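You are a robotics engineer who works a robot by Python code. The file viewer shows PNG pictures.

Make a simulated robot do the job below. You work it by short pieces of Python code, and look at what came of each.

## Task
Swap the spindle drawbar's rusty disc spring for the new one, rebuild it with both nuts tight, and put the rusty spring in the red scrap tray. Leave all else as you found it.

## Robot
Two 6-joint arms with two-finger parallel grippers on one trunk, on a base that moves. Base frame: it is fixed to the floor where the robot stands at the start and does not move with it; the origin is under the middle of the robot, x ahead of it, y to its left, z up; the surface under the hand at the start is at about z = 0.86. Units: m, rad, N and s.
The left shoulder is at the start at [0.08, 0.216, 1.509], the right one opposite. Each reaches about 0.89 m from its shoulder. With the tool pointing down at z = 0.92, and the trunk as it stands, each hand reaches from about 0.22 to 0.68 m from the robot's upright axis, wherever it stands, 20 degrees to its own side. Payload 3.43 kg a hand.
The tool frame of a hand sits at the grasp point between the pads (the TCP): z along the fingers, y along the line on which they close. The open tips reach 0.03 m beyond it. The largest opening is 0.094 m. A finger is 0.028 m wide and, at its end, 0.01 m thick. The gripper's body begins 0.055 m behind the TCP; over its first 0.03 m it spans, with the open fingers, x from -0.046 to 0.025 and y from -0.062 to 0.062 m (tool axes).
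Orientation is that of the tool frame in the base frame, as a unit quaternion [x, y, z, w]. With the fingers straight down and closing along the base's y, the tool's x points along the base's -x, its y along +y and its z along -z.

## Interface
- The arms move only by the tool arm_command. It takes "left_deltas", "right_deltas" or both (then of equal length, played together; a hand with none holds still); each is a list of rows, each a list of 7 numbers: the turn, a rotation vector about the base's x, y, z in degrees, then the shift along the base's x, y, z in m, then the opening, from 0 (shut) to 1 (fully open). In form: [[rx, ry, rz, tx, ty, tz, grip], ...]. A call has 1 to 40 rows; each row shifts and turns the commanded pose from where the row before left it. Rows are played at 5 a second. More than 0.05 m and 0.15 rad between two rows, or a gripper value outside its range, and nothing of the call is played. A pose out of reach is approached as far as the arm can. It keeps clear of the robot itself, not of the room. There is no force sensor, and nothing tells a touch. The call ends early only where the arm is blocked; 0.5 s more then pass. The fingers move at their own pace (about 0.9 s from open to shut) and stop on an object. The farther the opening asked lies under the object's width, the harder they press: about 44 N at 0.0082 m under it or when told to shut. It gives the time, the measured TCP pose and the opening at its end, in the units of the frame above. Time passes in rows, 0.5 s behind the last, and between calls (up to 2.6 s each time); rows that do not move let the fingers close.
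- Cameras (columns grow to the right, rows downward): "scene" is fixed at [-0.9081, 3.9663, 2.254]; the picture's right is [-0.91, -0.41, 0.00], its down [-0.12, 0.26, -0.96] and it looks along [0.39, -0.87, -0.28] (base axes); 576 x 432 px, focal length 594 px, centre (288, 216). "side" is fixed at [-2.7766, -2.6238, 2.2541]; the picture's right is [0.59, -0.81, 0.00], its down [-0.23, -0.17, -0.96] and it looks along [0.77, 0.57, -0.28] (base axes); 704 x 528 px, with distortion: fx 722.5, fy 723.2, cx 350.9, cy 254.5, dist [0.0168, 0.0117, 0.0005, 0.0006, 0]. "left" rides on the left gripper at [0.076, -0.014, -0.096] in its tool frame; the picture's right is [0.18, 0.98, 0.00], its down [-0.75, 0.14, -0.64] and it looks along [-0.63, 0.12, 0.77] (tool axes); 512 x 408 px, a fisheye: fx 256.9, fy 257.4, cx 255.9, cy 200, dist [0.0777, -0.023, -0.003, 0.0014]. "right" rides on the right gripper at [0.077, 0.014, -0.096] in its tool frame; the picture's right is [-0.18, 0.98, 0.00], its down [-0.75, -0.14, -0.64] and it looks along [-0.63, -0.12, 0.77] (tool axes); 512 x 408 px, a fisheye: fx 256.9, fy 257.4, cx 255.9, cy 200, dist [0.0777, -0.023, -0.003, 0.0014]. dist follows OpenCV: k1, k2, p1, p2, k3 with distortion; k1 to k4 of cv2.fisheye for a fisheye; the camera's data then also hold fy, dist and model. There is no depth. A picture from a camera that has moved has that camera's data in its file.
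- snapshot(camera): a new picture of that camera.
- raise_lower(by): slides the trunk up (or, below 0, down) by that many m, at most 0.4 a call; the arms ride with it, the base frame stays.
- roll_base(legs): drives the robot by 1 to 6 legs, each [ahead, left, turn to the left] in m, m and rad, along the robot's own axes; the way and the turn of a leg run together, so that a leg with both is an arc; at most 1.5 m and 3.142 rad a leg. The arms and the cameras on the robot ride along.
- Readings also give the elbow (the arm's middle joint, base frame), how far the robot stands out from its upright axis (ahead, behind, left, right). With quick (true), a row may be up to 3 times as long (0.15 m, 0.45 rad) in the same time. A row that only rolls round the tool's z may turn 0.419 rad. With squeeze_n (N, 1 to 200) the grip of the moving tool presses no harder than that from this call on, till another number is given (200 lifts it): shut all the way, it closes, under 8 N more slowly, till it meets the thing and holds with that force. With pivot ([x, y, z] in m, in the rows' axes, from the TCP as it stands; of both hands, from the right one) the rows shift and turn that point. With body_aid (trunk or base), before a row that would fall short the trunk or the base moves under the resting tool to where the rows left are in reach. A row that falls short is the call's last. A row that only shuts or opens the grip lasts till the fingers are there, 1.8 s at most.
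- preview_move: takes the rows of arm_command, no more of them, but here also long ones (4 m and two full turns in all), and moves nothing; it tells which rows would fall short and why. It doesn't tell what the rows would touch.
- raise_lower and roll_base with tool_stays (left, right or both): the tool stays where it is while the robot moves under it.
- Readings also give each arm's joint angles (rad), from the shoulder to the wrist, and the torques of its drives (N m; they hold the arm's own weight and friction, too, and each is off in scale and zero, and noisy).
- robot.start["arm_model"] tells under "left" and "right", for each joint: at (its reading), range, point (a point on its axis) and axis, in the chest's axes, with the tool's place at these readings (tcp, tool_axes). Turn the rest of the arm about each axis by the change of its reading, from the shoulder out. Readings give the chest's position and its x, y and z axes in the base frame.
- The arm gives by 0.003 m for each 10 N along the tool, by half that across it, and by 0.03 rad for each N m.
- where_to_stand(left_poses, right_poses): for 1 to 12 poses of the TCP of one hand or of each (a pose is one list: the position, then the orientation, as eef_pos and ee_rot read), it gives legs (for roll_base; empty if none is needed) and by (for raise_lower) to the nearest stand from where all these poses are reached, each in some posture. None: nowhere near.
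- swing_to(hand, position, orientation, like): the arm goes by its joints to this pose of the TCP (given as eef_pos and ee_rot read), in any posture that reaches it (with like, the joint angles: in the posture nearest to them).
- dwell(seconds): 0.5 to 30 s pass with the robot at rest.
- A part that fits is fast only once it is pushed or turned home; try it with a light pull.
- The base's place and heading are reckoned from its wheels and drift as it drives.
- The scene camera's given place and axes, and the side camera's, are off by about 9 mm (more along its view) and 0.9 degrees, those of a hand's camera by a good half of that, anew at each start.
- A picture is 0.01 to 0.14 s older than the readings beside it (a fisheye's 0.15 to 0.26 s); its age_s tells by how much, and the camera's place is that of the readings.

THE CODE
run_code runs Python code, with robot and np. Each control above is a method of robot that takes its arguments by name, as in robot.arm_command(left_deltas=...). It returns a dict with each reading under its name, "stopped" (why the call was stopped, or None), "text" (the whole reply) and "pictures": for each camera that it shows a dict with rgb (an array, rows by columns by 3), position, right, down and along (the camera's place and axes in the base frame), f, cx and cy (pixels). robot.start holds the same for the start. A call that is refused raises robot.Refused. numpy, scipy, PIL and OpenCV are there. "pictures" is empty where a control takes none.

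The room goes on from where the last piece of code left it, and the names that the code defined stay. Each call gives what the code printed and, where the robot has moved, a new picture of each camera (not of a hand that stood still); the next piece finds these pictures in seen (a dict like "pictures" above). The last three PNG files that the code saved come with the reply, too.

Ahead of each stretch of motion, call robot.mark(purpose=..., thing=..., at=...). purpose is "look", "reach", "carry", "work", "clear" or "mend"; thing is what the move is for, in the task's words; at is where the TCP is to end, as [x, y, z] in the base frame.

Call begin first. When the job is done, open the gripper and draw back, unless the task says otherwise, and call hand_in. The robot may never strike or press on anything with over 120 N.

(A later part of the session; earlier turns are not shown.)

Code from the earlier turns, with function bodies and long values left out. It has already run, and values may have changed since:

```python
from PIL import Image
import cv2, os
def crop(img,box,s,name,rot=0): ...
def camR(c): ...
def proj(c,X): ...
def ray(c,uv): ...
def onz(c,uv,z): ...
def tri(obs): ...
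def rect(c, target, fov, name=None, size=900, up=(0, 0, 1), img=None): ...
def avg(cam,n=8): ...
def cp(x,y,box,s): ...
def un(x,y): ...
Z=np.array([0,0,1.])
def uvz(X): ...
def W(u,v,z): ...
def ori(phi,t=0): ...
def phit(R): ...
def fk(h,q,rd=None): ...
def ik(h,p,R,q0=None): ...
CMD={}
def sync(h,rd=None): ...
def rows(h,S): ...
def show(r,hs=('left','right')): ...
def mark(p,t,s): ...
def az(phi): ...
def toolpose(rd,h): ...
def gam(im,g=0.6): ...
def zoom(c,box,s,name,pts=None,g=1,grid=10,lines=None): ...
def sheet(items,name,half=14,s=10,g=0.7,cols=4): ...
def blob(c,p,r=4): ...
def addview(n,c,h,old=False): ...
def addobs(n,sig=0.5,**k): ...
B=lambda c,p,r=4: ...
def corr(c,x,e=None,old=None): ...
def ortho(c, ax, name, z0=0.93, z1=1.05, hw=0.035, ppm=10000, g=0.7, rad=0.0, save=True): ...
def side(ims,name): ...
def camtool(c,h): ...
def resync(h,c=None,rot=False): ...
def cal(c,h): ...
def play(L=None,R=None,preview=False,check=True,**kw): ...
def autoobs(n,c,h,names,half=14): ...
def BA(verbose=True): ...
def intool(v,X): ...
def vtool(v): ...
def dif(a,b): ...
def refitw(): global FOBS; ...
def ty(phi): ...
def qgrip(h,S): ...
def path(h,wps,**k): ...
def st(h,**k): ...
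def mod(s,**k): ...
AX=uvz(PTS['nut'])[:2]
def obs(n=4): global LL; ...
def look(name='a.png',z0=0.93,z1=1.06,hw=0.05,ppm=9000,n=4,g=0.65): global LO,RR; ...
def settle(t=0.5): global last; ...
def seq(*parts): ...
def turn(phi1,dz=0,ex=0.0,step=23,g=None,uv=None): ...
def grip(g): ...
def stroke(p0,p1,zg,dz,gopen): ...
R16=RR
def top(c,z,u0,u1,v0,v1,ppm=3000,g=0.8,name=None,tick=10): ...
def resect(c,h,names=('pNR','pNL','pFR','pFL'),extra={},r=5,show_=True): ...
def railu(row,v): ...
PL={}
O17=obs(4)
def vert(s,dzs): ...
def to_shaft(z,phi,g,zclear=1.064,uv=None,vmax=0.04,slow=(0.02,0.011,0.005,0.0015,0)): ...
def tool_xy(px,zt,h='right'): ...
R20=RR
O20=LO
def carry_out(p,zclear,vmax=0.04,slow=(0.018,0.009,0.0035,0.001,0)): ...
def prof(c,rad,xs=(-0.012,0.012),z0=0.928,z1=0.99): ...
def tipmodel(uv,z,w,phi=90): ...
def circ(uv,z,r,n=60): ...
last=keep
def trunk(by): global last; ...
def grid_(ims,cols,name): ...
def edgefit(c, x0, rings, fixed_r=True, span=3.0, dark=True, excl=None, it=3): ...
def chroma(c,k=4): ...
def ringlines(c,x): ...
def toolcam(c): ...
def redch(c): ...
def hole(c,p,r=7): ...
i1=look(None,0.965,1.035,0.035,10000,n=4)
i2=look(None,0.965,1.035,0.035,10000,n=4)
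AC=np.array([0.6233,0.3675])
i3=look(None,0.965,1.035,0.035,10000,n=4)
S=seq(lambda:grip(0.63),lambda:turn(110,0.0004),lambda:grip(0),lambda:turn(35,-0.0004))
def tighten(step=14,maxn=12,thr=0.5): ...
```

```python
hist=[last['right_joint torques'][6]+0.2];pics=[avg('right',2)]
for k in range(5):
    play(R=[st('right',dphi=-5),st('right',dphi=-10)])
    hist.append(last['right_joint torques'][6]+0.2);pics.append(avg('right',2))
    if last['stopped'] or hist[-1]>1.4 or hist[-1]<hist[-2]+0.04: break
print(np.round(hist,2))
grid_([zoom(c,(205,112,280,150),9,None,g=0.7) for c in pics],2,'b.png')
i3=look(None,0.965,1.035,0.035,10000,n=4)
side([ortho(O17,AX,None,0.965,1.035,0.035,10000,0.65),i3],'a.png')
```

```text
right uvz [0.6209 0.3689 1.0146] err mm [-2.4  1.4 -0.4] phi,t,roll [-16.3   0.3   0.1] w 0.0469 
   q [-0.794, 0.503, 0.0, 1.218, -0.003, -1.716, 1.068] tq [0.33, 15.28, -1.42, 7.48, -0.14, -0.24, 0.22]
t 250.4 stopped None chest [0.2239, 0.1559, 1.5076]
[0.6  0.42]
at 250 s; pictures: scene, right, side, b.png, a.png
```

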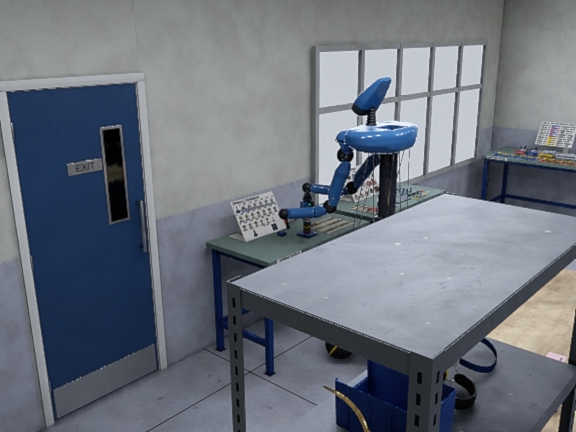

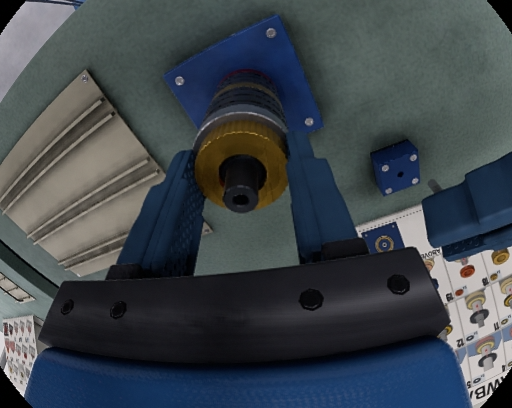

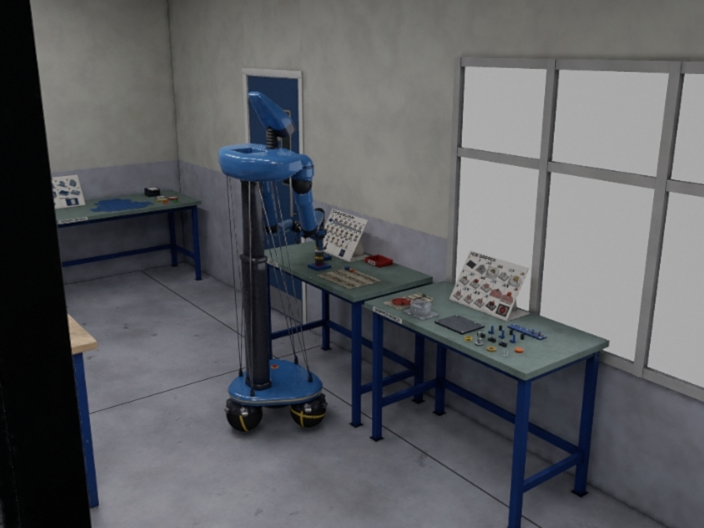

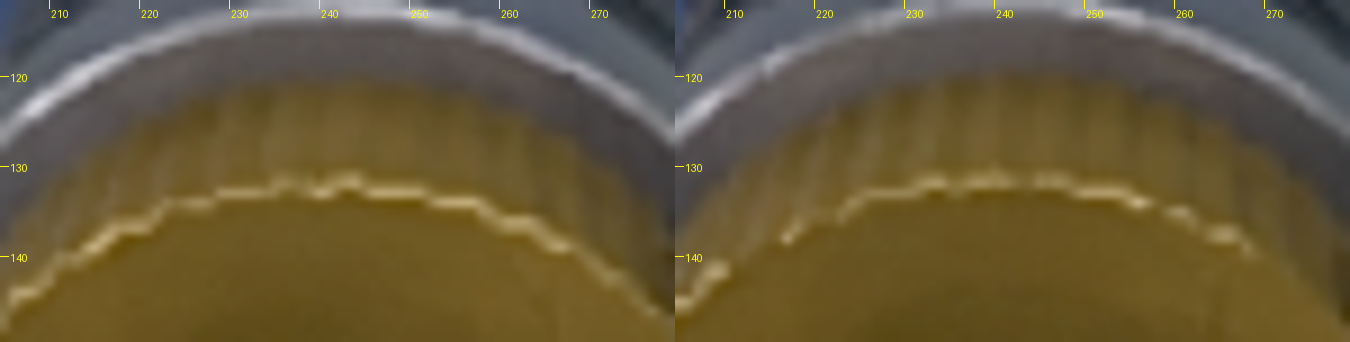

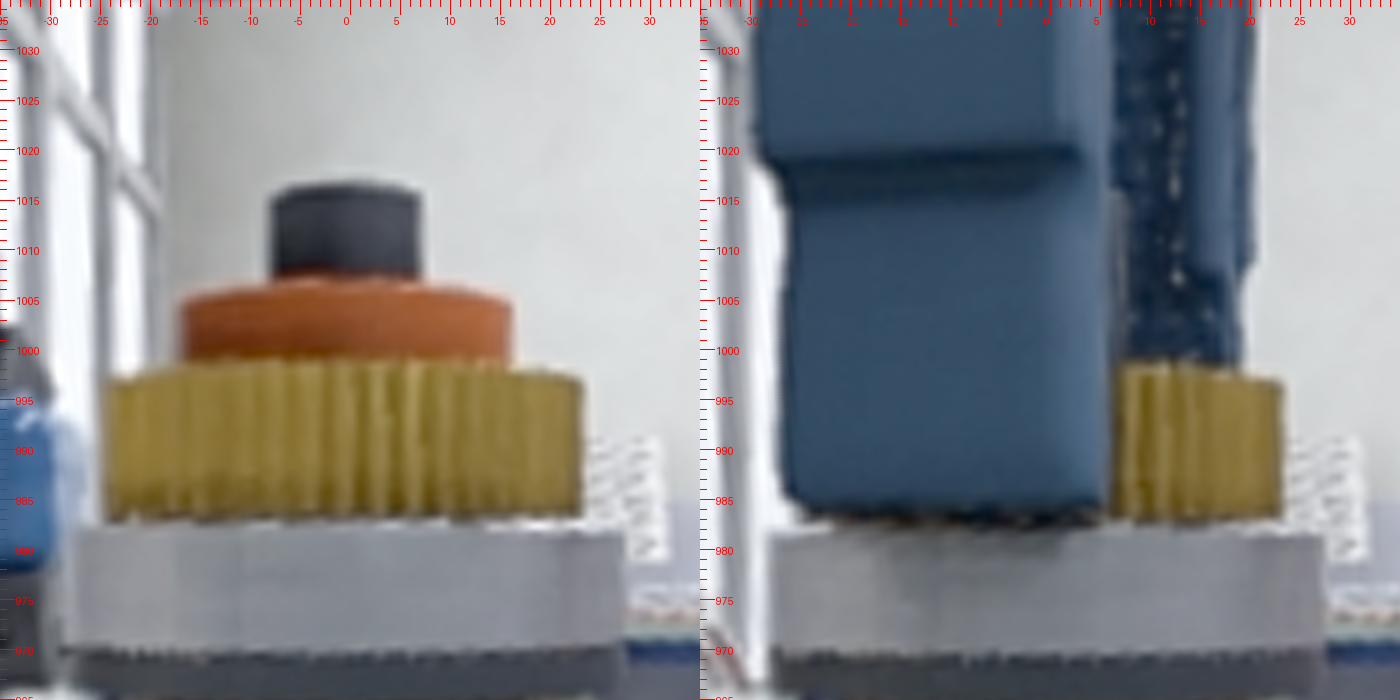

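```python
def strip(c,rad,z0,z1,a0=-70,a1=70,ppd=8):
    A_=W(*AX,0);d=A_-np.array(c['position']);d[2]=0;d/=np.linalg.norm(d);s=np.cross(d,Z)
    an=np.radians(np.arange(a0,a1,1/ppd));zs=np.linspace(z1,z0,60);An,Zz=np.meshgrid(an,zs)
    uv=proj(c,A_+rad*np.sin(An.ravel())[:,None]*s-rad*np.cos(An.ravel())[:,None]*d+Zz.ravel()[:,None]*Z).astype(np.float32).reshape(*An.shape,2)
    g=cv2.remap(c['rgb'].astype(np.float32).mean(2),uv[...,0],uv[...,1],cv2.INTER_CUBIC)
    h=g/(cv2.GaussianBlur(g,(0,0),40,sigmaY=3)+3);return Image.fromarray(np.clip(128+500*(h-0.95),0,255).astype(np.uint8)).convert('RGB')
ims=[strip(LO,0.024,0.985,0.996)];hist=[]
for d in (-3,-3,-3,-3,-8,-8):
    play(R=[st('right',dphi=d)]);hist.append((CMD['right'][3],round(last['right_joint torques'][6]+0.2,2),last['right_width']))
    ims.append(strip(obs(3),0.024,0.985,0.996))
print(hist);grid_(ims,1,'a.png')
```

```text
right uvz [0.6215 0.3689 1.0136] err mm [-1.8  1.4 -1.4] phi,t,roll [-18.8   0.3   0.1] w 0.0471 
   q [-0.794, 0.501, 0.0, 1.22, -0.005, -1.717, 1.112] tq [0.01, 16.6, -1.51, 6.95, -0.11, 0.18, 0.5]
t 251.0 stopped None chest [0.2236, 0.1564, 1.5076]
right uvz [0.6216 0.369  1.0135] err mm [-1.7  1.5 -1.5] phi,t,roll [-21.3   0.4   0. ] w 0.0474 
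   q [-0.796, 0.503, 0.0, 1.218, -0.005, -1.717, 1.159] tq [0.35, 16.67, -1.51, 7.21, -0.11, 0.07, 0.64]
t 251.5 stopped None chest [0.2236, 0.156, 1.5076]
right uvz [0.6221 0.3679 1.0142] err mm [-1.2  0.4 -0.8] phi,t,roll [-24.6   0.4   0. ] w 0.0474 
   q [-0.794, 0.504, 0.0, 1.215, -0.005, -1.717, 1.215] tq [-0.71, 16.96, -1.47, 7.1, -0.02, 0.21, 0.44]
t 252.0 stopped None chest [0.2236, 0.1564, 1.5076]
right uvz [0.6221 0.3679 1.0142] err mm [-1.2  0.4 -0.8] phi,t,roll [-28.    0.4   0. ] w 0.0473 
   q [-0.794, 0.504, 0.0, 1.215, -0.005, -1.719, 1.272] tq [0.16, 18.23, -1.43, 8.29, -0.1, 0.19, 0.32]
t 252.9 stopped None chest [0.2238, 0.156, 1.5076]
right uvz [0.622  0.3678 1.0144] err mm [-1.3  0.3 -0.6] phi,t,roll [-36.    0.4   0. ] w 0.0473 
   q [-0.796, 0.506, 0.0, 1.213, -0.005, -1.719, 1.414] tq [-1.09, 18.74, -1.45, 8.18, 0.12, 0.23, 0.4]
t 253.5 stopped None chest [0.2242, 0.1553, 1.5087]
right uvz [0.6219 0.368  1.0146] err mm [-1.4  0.5 -0.4] phi,t,roll [-44.3   0.4  -0.2] w 0.047 
   q [-0.794, 0.506, 0.0, 1.213, -0.005, -1.721, 1.557] tq [-0.06, 18.52, -1.65, 8.36, 0.03, 0.29, 0.07]
t 254.0 stopped None chest [0.2237, 0.1567, 1.508]
[(np.float64(-20.0), 0.7, 0.0471), (np.float64(-23.0), 0.84, 0.0474), (np.float64(-26.0), 0.64, 0.0474), (np.float64(-29.0), 0.52, 0.0473), (np.float64(-37.0), 0.6, 0.0473), (np.float64(-45.0), 0.27, 0.047)]
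at 254 s; pictures: scene, right, side, a.png
```

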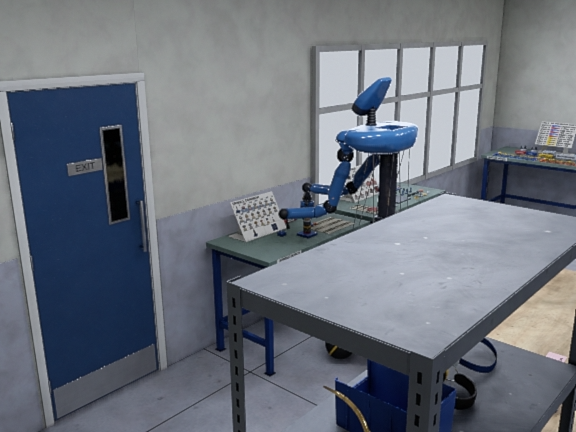

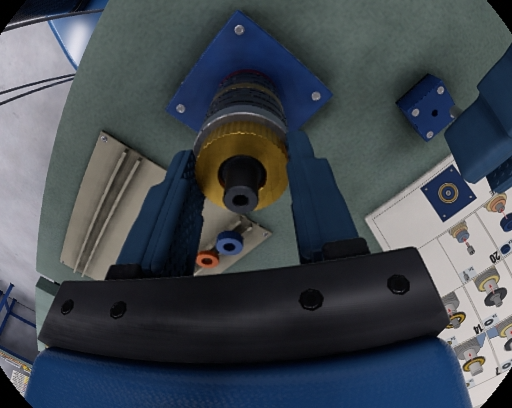

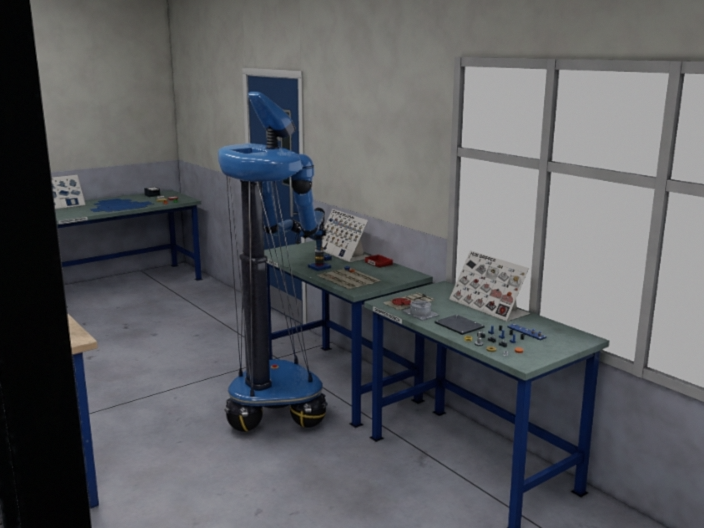

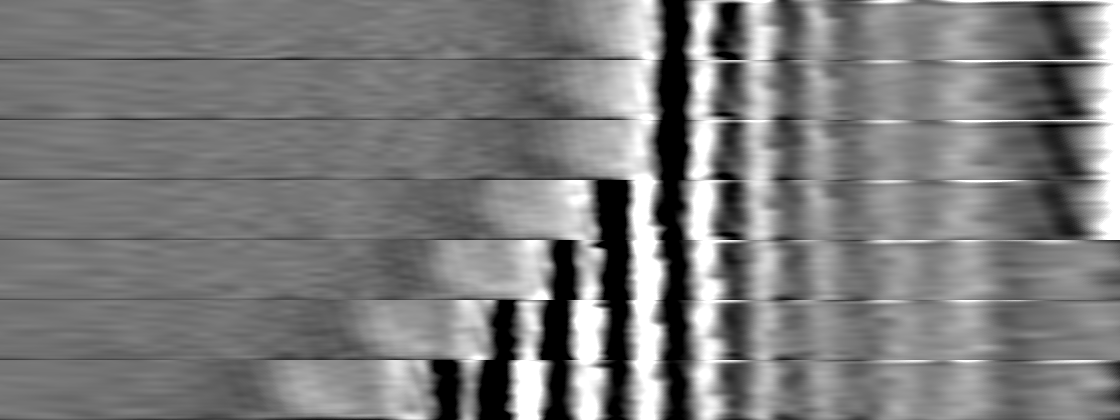

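```python
mark('clear','yellow nut',mod(CMD['right'],z=1.056));play(R=[grip(0.64)])
def from_shaft(e,zclear=1.056,vmax=0.04,slow=(0.02,0.009,0.003,0)):
    s=CMD['right'].copy();e=np.array(e,float);d=e[3]-s[3];dirv=e[:2]-s[:2];dirv/=np.linalg.norm(dirv)
    wp=[mod(s,z=zclear,dphi=0.16*d),[*(s[:2]+dirv*0.07),zclear-0.003,s[3]+0.45*d,0,s[5]],[*(e[:2]-dirv*0.008),e[2]+0.05,s[3]+0.9*d,0,e[5]],mod(e,dz=slow[0])]
    return np.vstack([path('right',wp,vmax=vmax),vert(e,slow[1:])])
e=mod(PL['orange_pick'],g=0.5,duv=[0.0005,-0.0012],dz=0.0008)
S=from_shaft(e);print(len(S))
mark('reach','orange spacer',e)
play(R=S);settle();R62=avg('right',4)
O62=obs(4);side([ortho(O,AX,None,0.96,1.02,0.035,10000,0.65) for O in (O20,O62)],'a.png')
side([zoom(c,(195,115,290,205),7,None,g=0.6) for c in (R20,R62)],'b.png')
```

```text
right uvz [0.6218 0.3676 1.014 ] err mm [-1.5  0.1 -1. ] phi,t,roll [-45.    0.2  -0.1] w 0.0601 
   q [-0.794, 0.504, 0.0, 1.213, -0.005, -1.719, 1.567] tq [-0.32, 16.79, -1.48, 7.82, -0.03, 0.06, -0.2]
t 255.5 stopped None chest [0.2238, 0.1566, 1.508]
24
right uvz [0.7199 0.1496 0.9035] err mm [-1.5  0.8 -0.8] phi,t,roll [90.   0.1  0.2] w 0.0471 
   q [-0.323, 0.442, 0.0, 0.969, 0.002, -1.41, -1.255] tq [-0.58, 15.27, -1.46, 7.76, -0.05, -0.04, -0.16]
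t 260.6 stopped None chest [0.2237, 0.1565, 1.508]
right uvz [0.7197 0.1496 0.9036] err mm [-1.7  0.8 -0.7] phi,t,roll [90.   0.1  0.2] w 0.0471 
   q [-0.323, 0.44, 0.0, 0.972, 0.002, -1.412, -1.255] tq [-0.26, 15.02, -1.59, 7.38, -0.05, 0.02, -0.21]
t 261.1 stopped None chest [0.2237, 0.1566, 1.508]
at 261 s; pictures: scene, right, side, a.png, b.png
```

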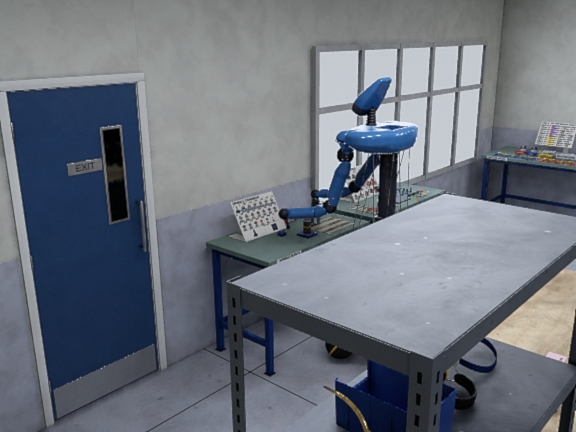

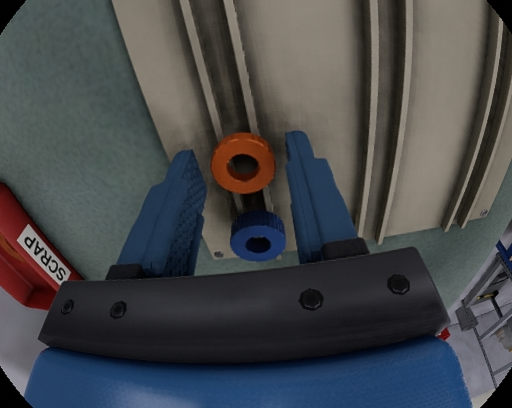

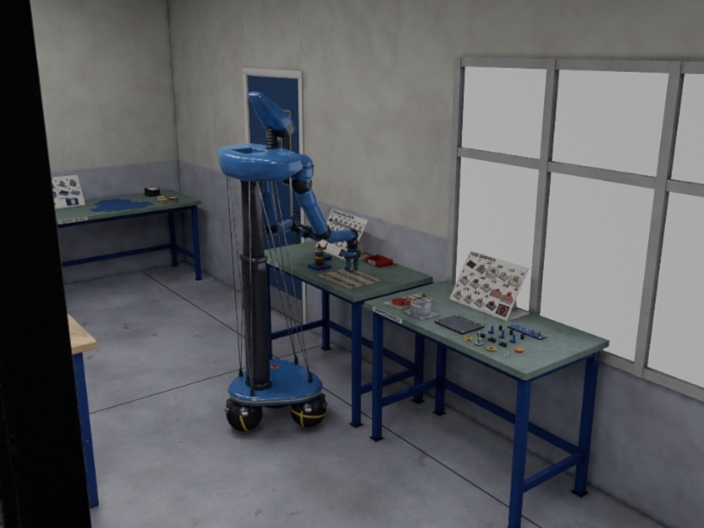

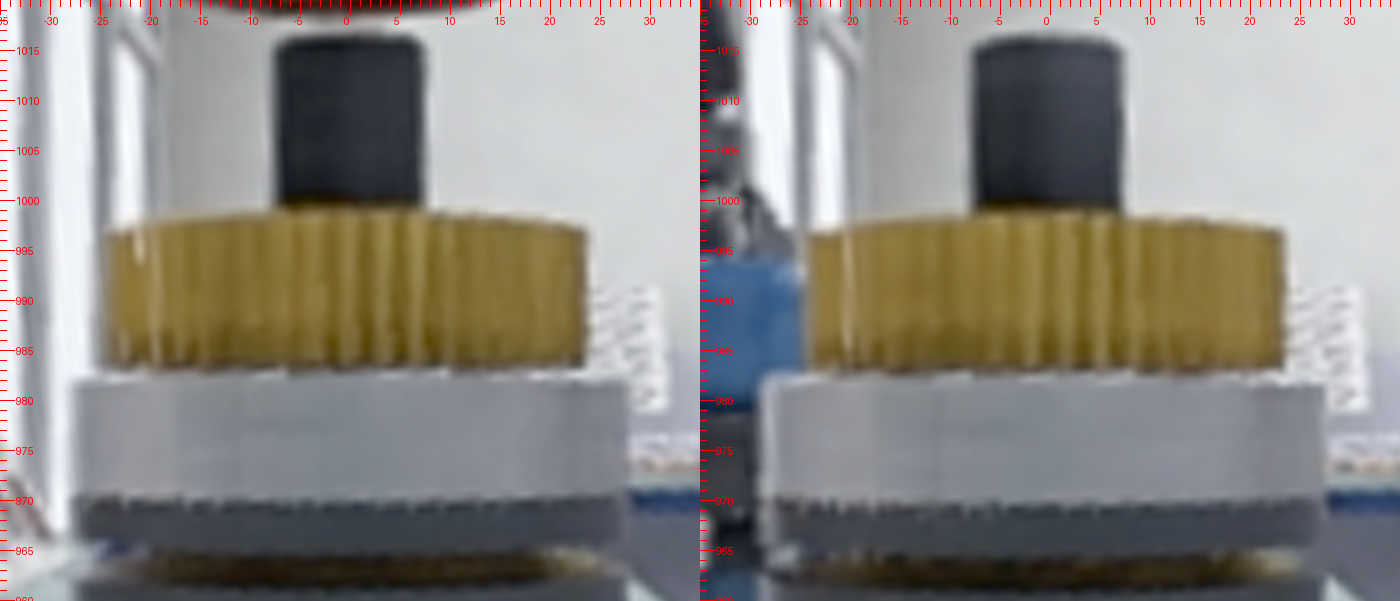

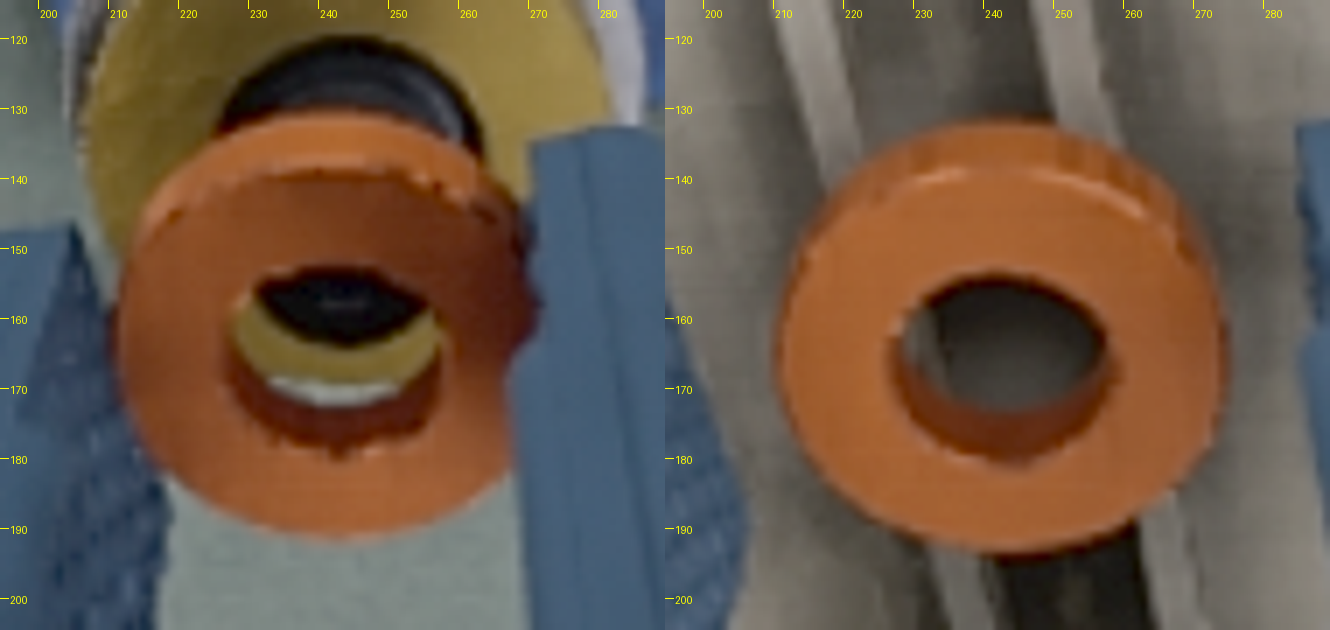

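```python
play(R=[grip(0)])
s=CMD['right'].copy()
S=seq(lambda:vert(s,(0.004,)),lambda:to_shaft(1.0520,90,0,zclear=1.064,uv=AC,slow=(0.004,0)));print(S[-5:,:3])
mark('carry','orange spacer',mod(S[-1],z=1.029))
play(R=S);settle()
i0=look(None,0.99,1.045,0.025,14000,n=4);R63=RR;O63=LO
side([ortho(O20,AX,None,0.99,1.045,0.025,14000,0.65),i0],'a.png')
side([zoom(c,(205,115,280,200),8,None,g=0.5) for c in (R20,R63)],'b.png')
```

```text
right uvz [0.7182 0.1493 0.9041] err mm [-3.1  0.5 -0.2] phi,t,roll [90.4  0.2  0.1] w 0.0317 
   q [-0.323, 0.438, 0.0, 0.974, 0.002, -1.414, -1.265] tq [-0.31, 15.46, -1.48, 7.52, -0.04, 0.06, -0.18]
t 262.1 stopped None chest [0.2238, 0.1566, 1.508]
[[0.6549 0.297  1.0574]
 [0.6419 0.3261 1.0619]
 [0.6312 0.3498 1.0639]
 [0.6233 0.3675 1.056 ]
 [0.6233 0.3675 1.052 ]]
right uvz [0.6219 0.3686 1.0518] err mm [-1.4  1.1 -0.2] phi,t,roll [90.4  0.2  0.1] w 0.0317 
   q [-0.792, 0.515, 0.0, 1.316, 0.003, -1.831, -0.794] tq [0.07, 16.49, -1.45, 7.99, -0.03, 0.01, -0.24]
t 265.0 stopped None chest [0.2237, 0.1562, 1.508]
right uvz [0.6219 0.3688 1.0518] err mm [-1.4  1.3 -0.2] phi,t,roll [90.4  0.2  0.1] w 0.0317 
   q [-0.792, 0.515, 0.0, 1.316, 0.003, -1.831, -0.794] tq [-0.3, 17.07, -1.57, 7.54, -0.05, 0.03, -0.19]
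t 265.5 stopped None chest [0.2238, 0.1567, 1.508]
at 265 s; pictures: scene, right, side, a.png, b.png
```

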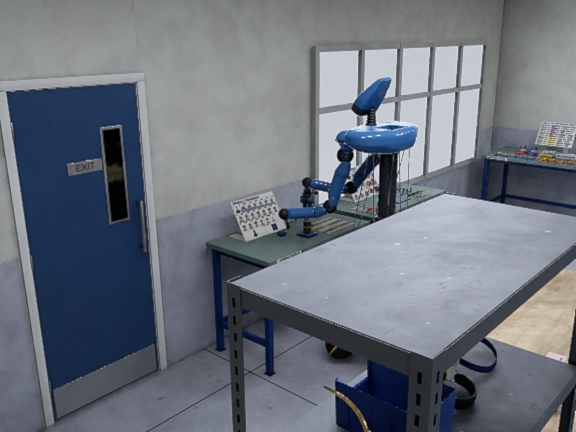

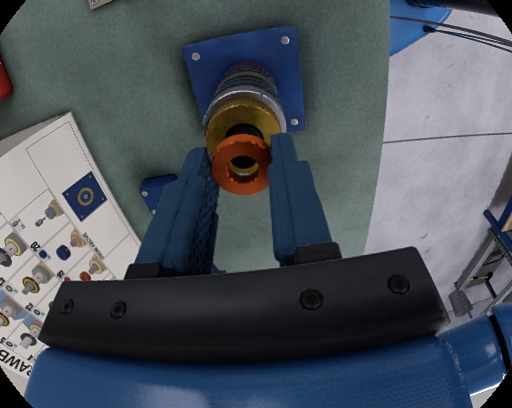

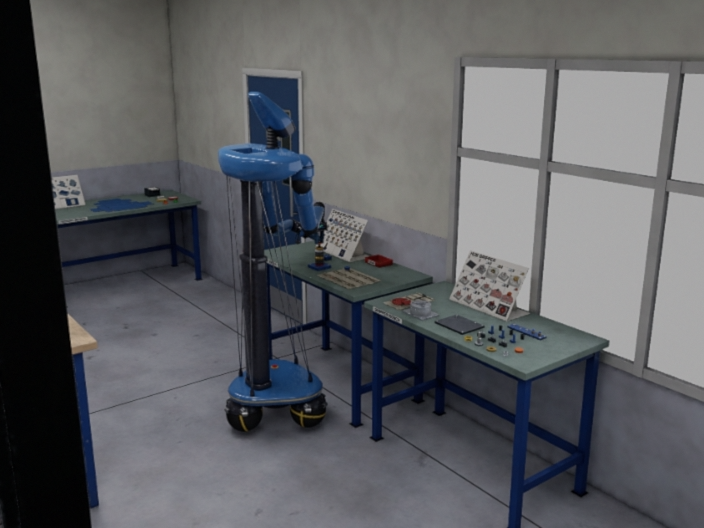

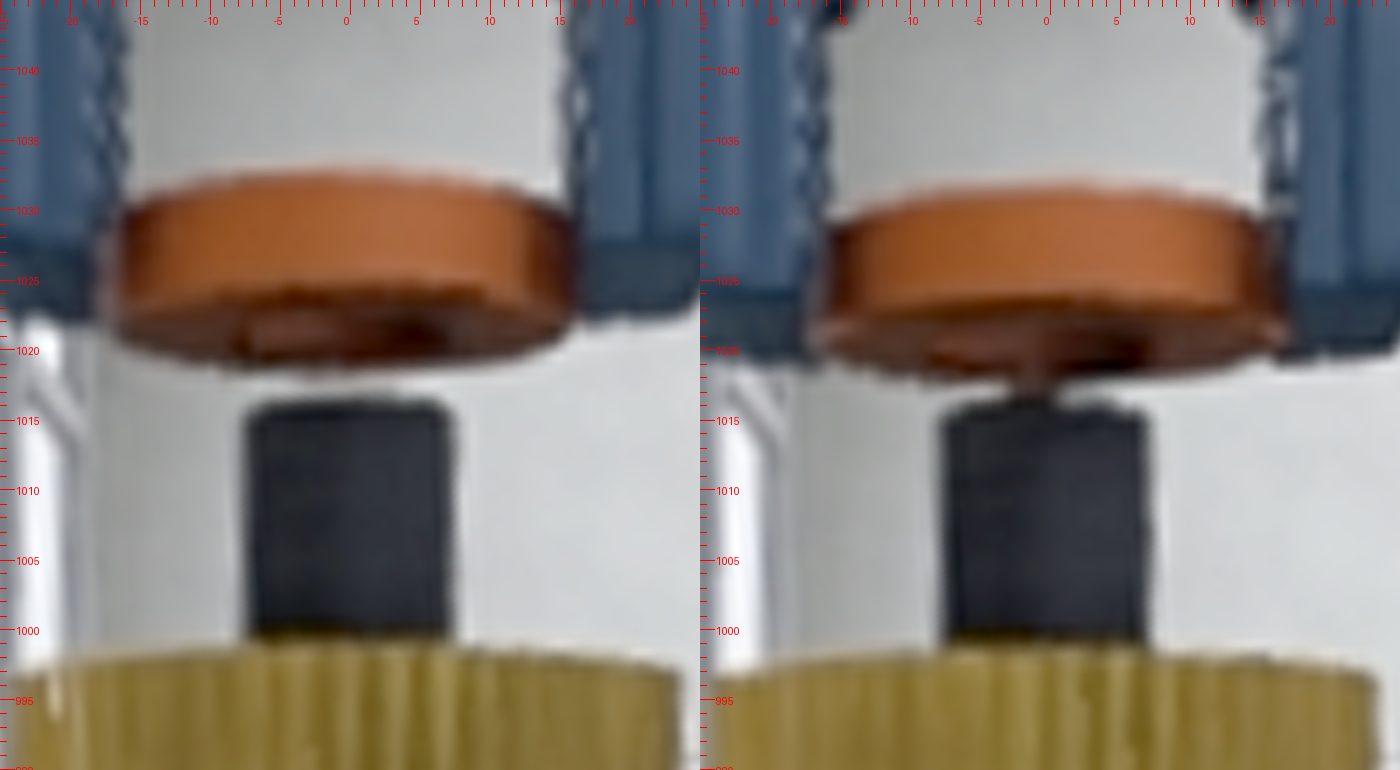

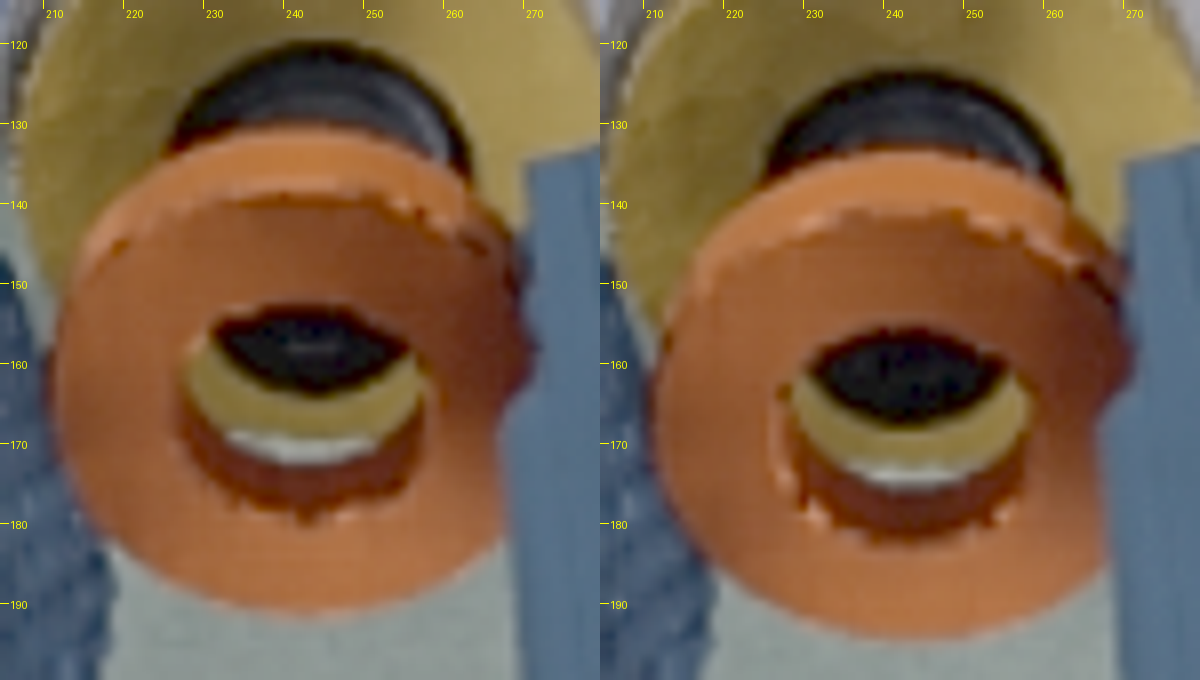

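```python
print(np.round(last['right_joint torques'],2))
e=st('right',duv=[0.0005,0],z=1.040)
mark('carry','orange spacer',mod(e,z=1.0295))
play(R=np.array([mod(e,z=z) for z in (1.050,1.0478,1.046,1.044,1.042,1.040)]))
settle()
look('a.png',0.97,1.06,0.045,9000)
zoom(RR,(170,110,330,250),5,'b.png')
```

```text
[-0.3  17.07 -1.57  7.54 -0.05  0.03 -0.19]
right uvz [0.6222 0.3679 1.0404] err mm [-1.6  0.4  0.4] phi,t,roll [90.4  0.2  0.1] w 0.0317 
   q [-0.791, 0.511, 0.0, 1.281, 0.003, -1.794, -0.796] tq [-0.47, 16.47, -1.47, 7.52, -0.06, 0.15, -0.19]
t 266.9 stopped None chest [0.2235, 0.1565, 1.508]
right uvz [0.6222 0.3679 1.0403] err mm [-1.6  0.4  0.3] phi,t,roll [90.4  0.2  0.1] w 0.0317 
   q [-0.791, 0.511, 0.0, 1.281, 0.003, -1.794, -0.796] tq [-0.41, 16.89, -1.46, 7.76, -0.04, 0.19, -0.21]
t 267.4 stopped None chest [0.2237, 0.1566, 1.508]
at 267 s; pictures: scene, right, side, a.png, b.png
```

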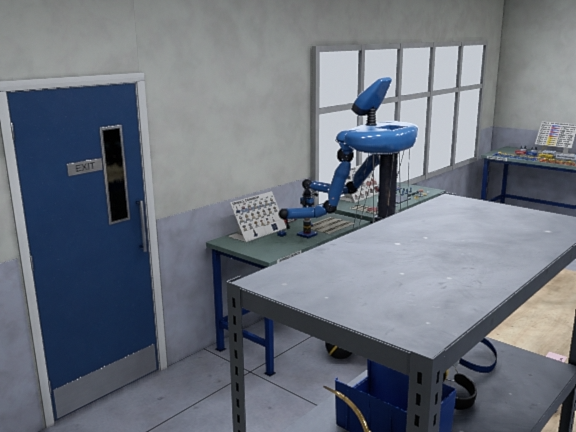

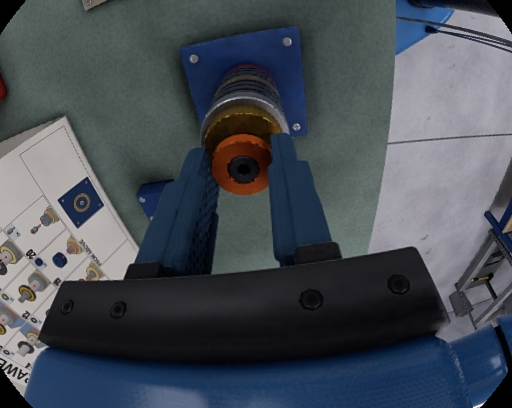

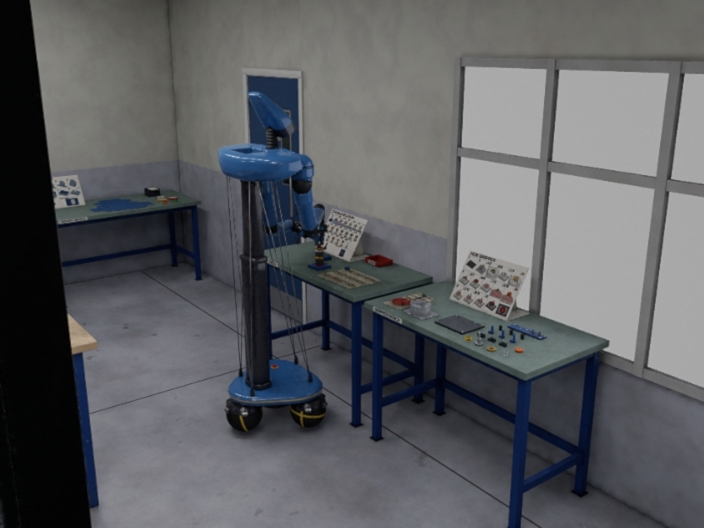

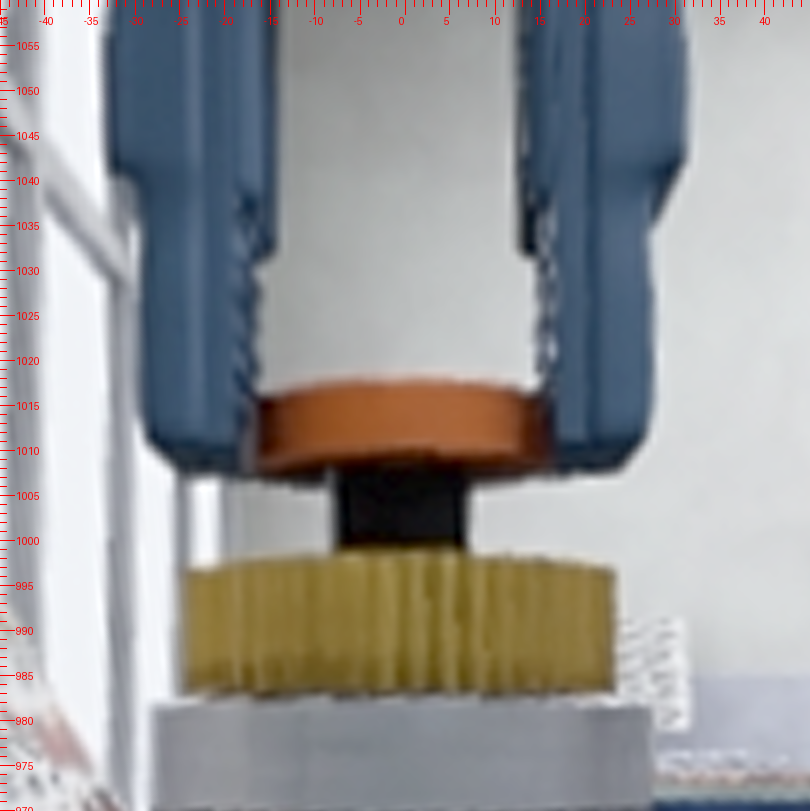

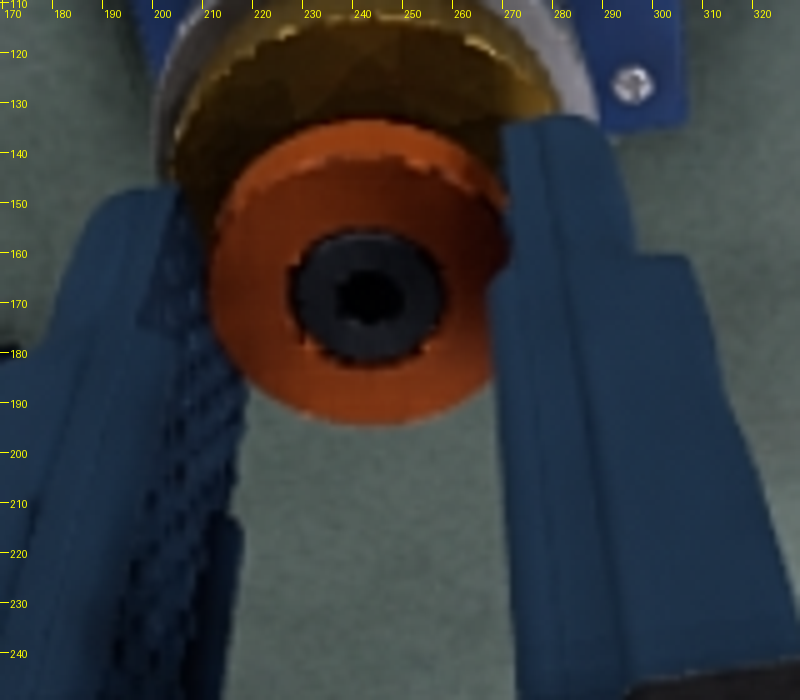

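```python
e=st('right',z=1.0297)
play(R=np.array([mod(e,z=z) for z in (1.037,1.0335,1.031,1.0297)]))
settle()
look('a.png',0.97,1.06,0.045,9000)
```

```text
right uvz [0.6208 0.368  1.0281] err mm [-3.   0.5 -1.6] phi,t,roll [90.4  0.2  0.1] w 0.0317 
   q [-0.791, 0.506, 0.0, 1.26, 0.003, -1.765, -0.796] tq [-0.42, 16.65, -1.38, 7.31, -0.05, -0.07, -0.23]
t 268.5 stopped None chest [0.2238, 0.1567, 1.508]
right uvz [0.6208 0.368  1.028 ] err mm [-3.   0.5 -1.7] phi,t,roll [90.4  0.2  0.1] w 0.0317 
   q [-0.791, 0.506, 0.0, 1.26, 0.003, -1.765, -0.796] tq [-0.15, 16.6, -1.44, 7.5, -0.03, -0.05, -0.21]
t 269.0 stopped None chest [0.2239, 0.1567, 1.508]
at 269 s; pictures: scene, right, side, a.png
```

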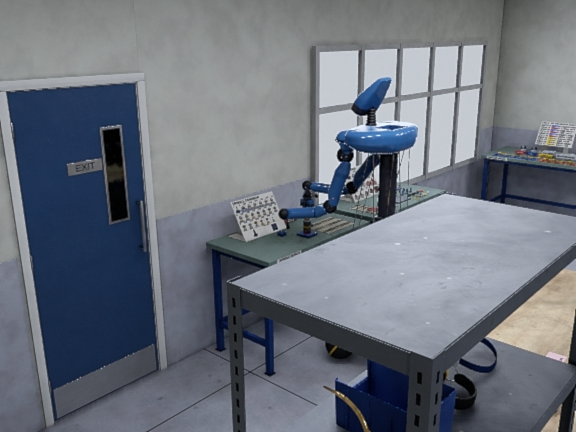

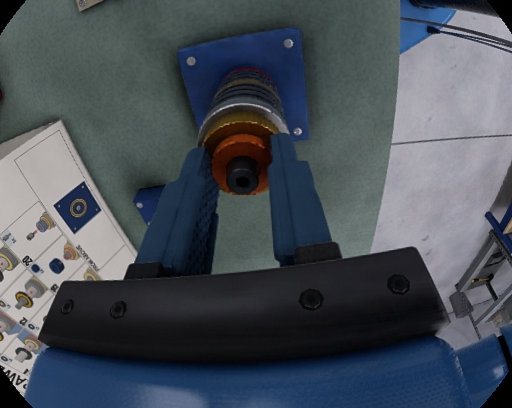

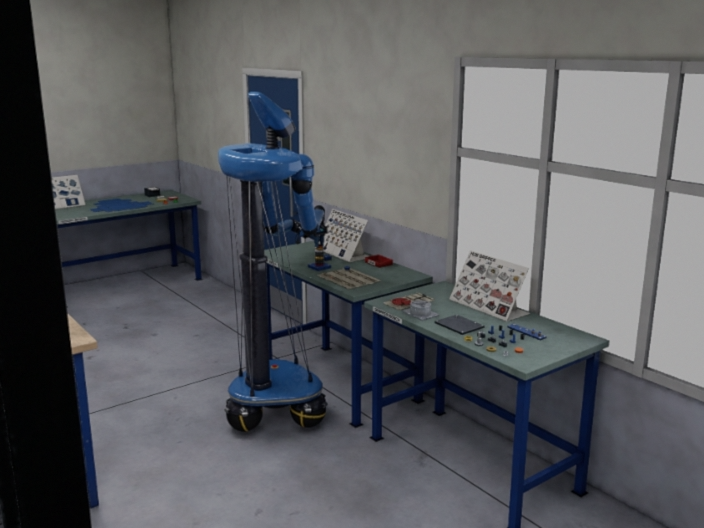

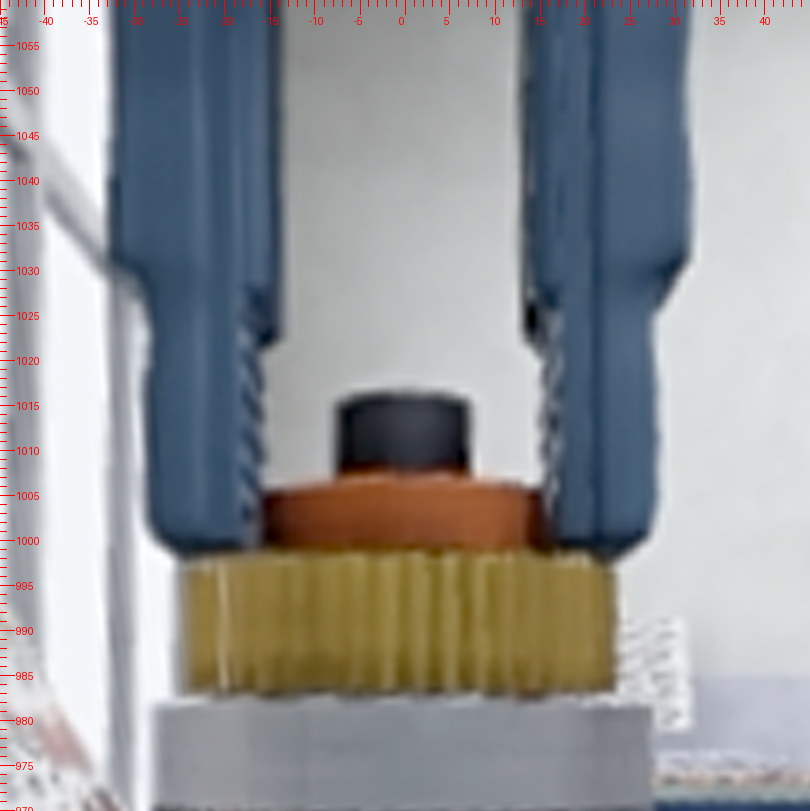

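```python
e=mod(PL['blue_pick'],duv=[0.0005,-0.0012],dz=0.0003,g=0.52)
BP=e.copy()
mark('clear','orange spacer',st('right',z=1.056))
play(R=[grip(0.52)])
mark('reach','blue nut',e)
S=from_shaft(e,slow=(0.03,0.022))
print(np.round(S,4))
play(R=S)
settle()
RR=avg('right',4)
zoom(RR,(160,60,330,240),5,'b.png')
zoom(R16,(160,60,330,240),5,'c.png')
look('a.png',0.97,1.06,0.045,9000)
```

```text
right uvz [0.6212 0.3681 1.0279] err mm [-2.6  0.6 -1.8] phi,t,roll [90.1  0.1  0.1] w 0.0492 
   q [-0.791, 0.508, 0.0, 1.257, 0.003, -1.765, -0.789] tq [-0.32, 17.24, -1.51, 7.76, -0.03, 0.04, -0.21]
t 269.8 stopped None chest [0.2238, 0.1566, 1.508]
[[ 0.6238  0.3675  1.0558 90.      0.      0.52  ]
 [ 0.6337  0.351   1.0554 90.      0.      0.52  ]
 [ 0.6578  0.3107  1.0533 90.      0.      0.52  ]
 [ 0.677   0.2787  1.0409 90.      0.      0.52  ]
 [ 0.695   0.2487  1.0114 90.      0.      0.52  ]
 [ 0.7085  0.2262  0.9789 90.      0.      0.52  ]
 [ 0.717   0.2119  0.953  90.      0.      0.52  ]
 [ 0.7218  0.2038  0.9304 90.      0.      0.52  ]
 [ 0.7218  0.2038  0.9224 90.      0.      0.52  ]]
right uvz [0.7211 0.2051 0.9208] err mm [-0.7  1.3 -1.6] phi,t,roll [90.1  0.1  0.1] w 0.0492 
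   q [-0.424, 0.501, 0.0, 0.929, 0.002, -1.431, -1.157] tq [0.18, 15.87, -1.35, 7.17, -0.1, 0.12, -0.28]
t 272.1 stopped None chest [0.2238, 0.1566, 1.508]
right uvz [0.7201 0.2046 0.9211] err mm [-1.7  0.8 -1.3] phi,t,roll [90.1  0.1  0.1] w 0.0492 
   q [-0.422, 0.501, 0.0, 0.929, 0.002, -1.429, -1.157] tq [-0.44, 16.35, -1.47, 7.45, -0.07, 0.01, -0.2]
t 272.6 stopped None chest [0.2239, 0.1566, 1.508]
at 273 s; pictures: scene, right, side, b.png, c.png, a.png
```

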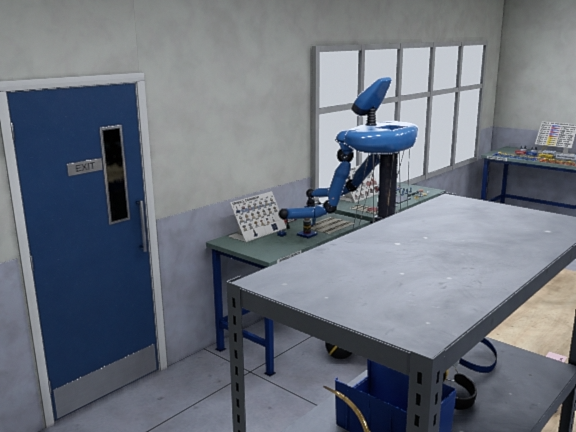

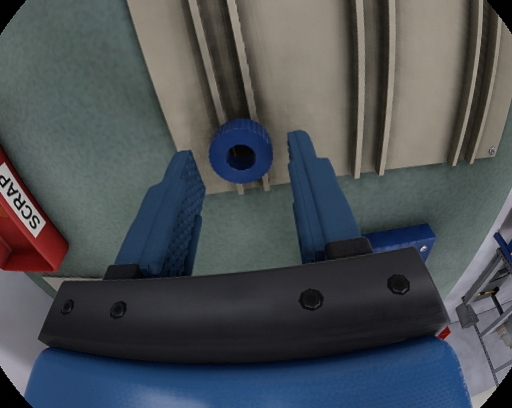

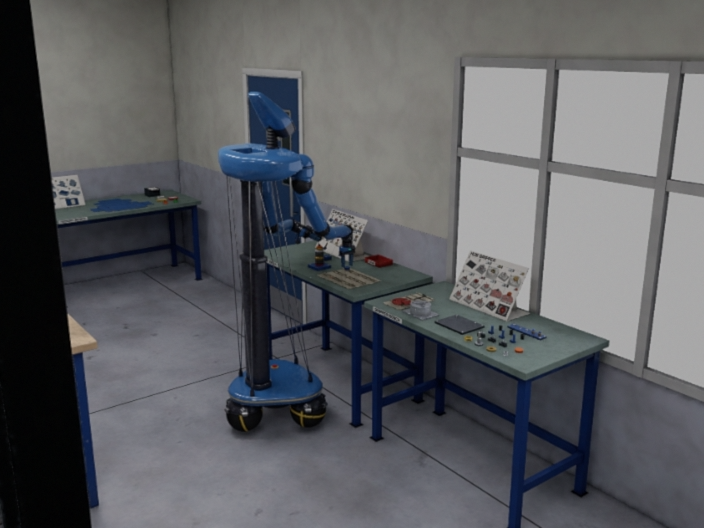

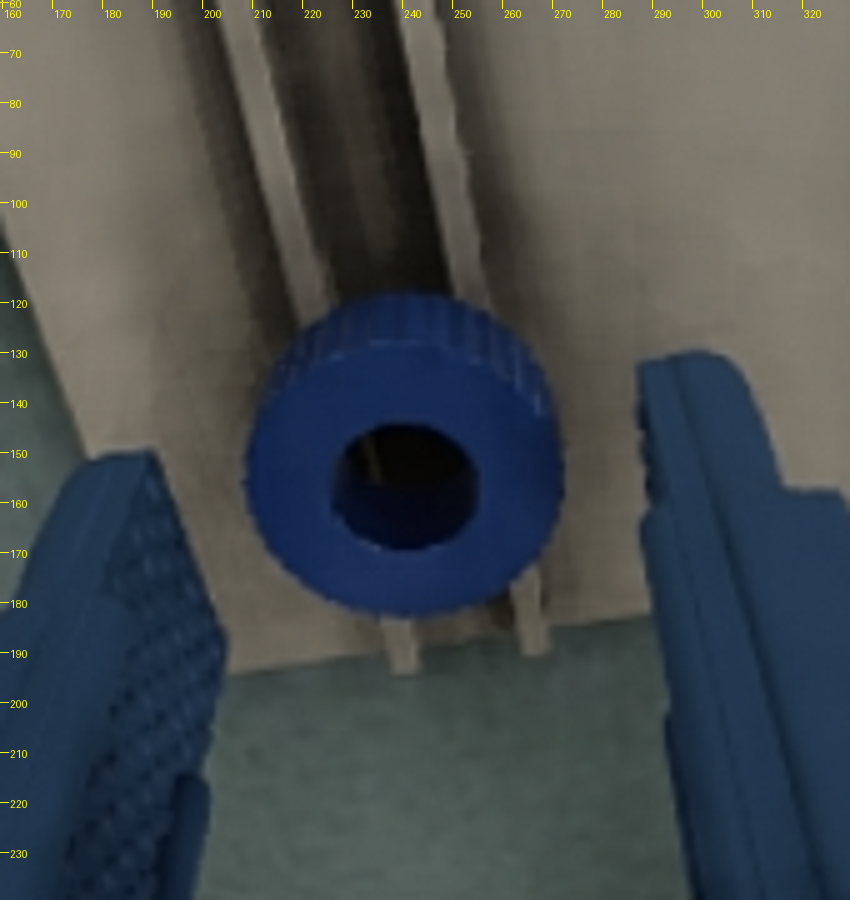

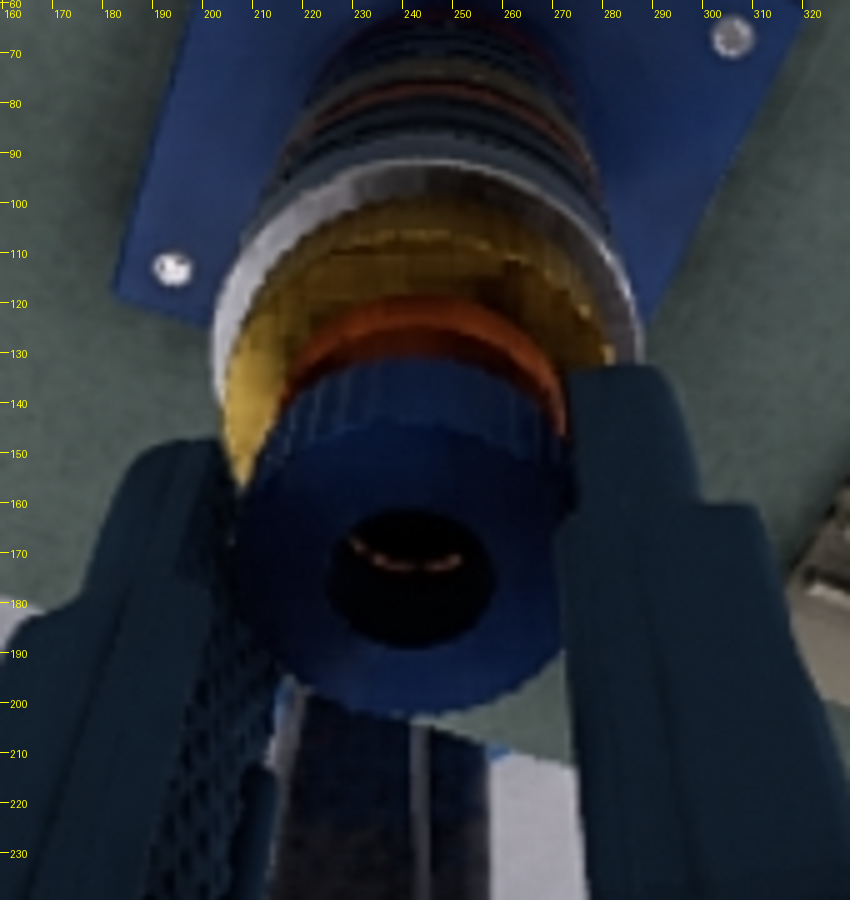

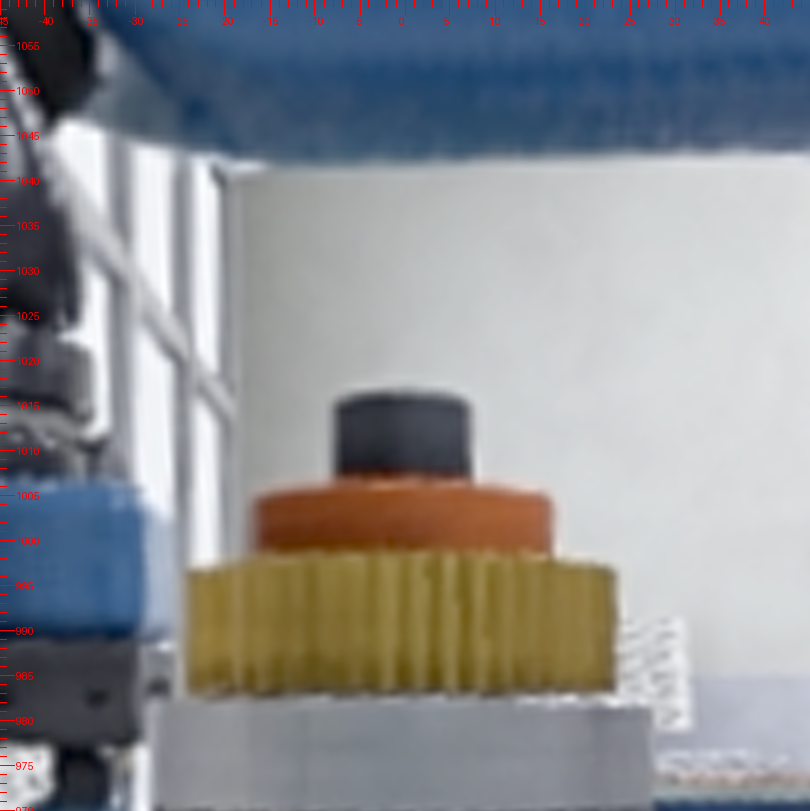

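```python
print(tool_xy((241.7,175),0.0163), tool_xy((240.6,156.6),0.0383))
for zt in (0.036,0.0383,0.040): print(zt,tool_xy((240.6,156.6),zt), tool_xy((225.9,156.6),zt)-tool_xy((255.4,156.6),zt), tool_xy((208.5,156),zt)-tool_xy((272.5,155),zt))
print(tool_xy((225.3,175),0.0163)-tool_xy((258.5,175),0.0163))
print(az(90),ty(90))
```

```text
[0.0012 0.0002 0.0163] [-0.0008 -0.0017  0.0383]
0.036 [ 0.0005 -0.0013  0.036 ] [ 0.0031 -0.0162  0.    ] [ 0.0061 -0.0352  0.    ]
0.0383 [-0.0008 -0.0017  0.0383] [ 0.0031 -0.0165  0.    ] [ 0.0062 -0.0358  0.    ]
0.04 [-0.0017 -0.0019  0.04  ] [ 0.0032 -0.0167  0.    ] [ 0.0063 -0.0363  0.    ]
[ 0.003  -0.0161  0.    ]
[0. 1.] [-1.  0.]
at 273 s; pictures: none, as the robot has not moved
```

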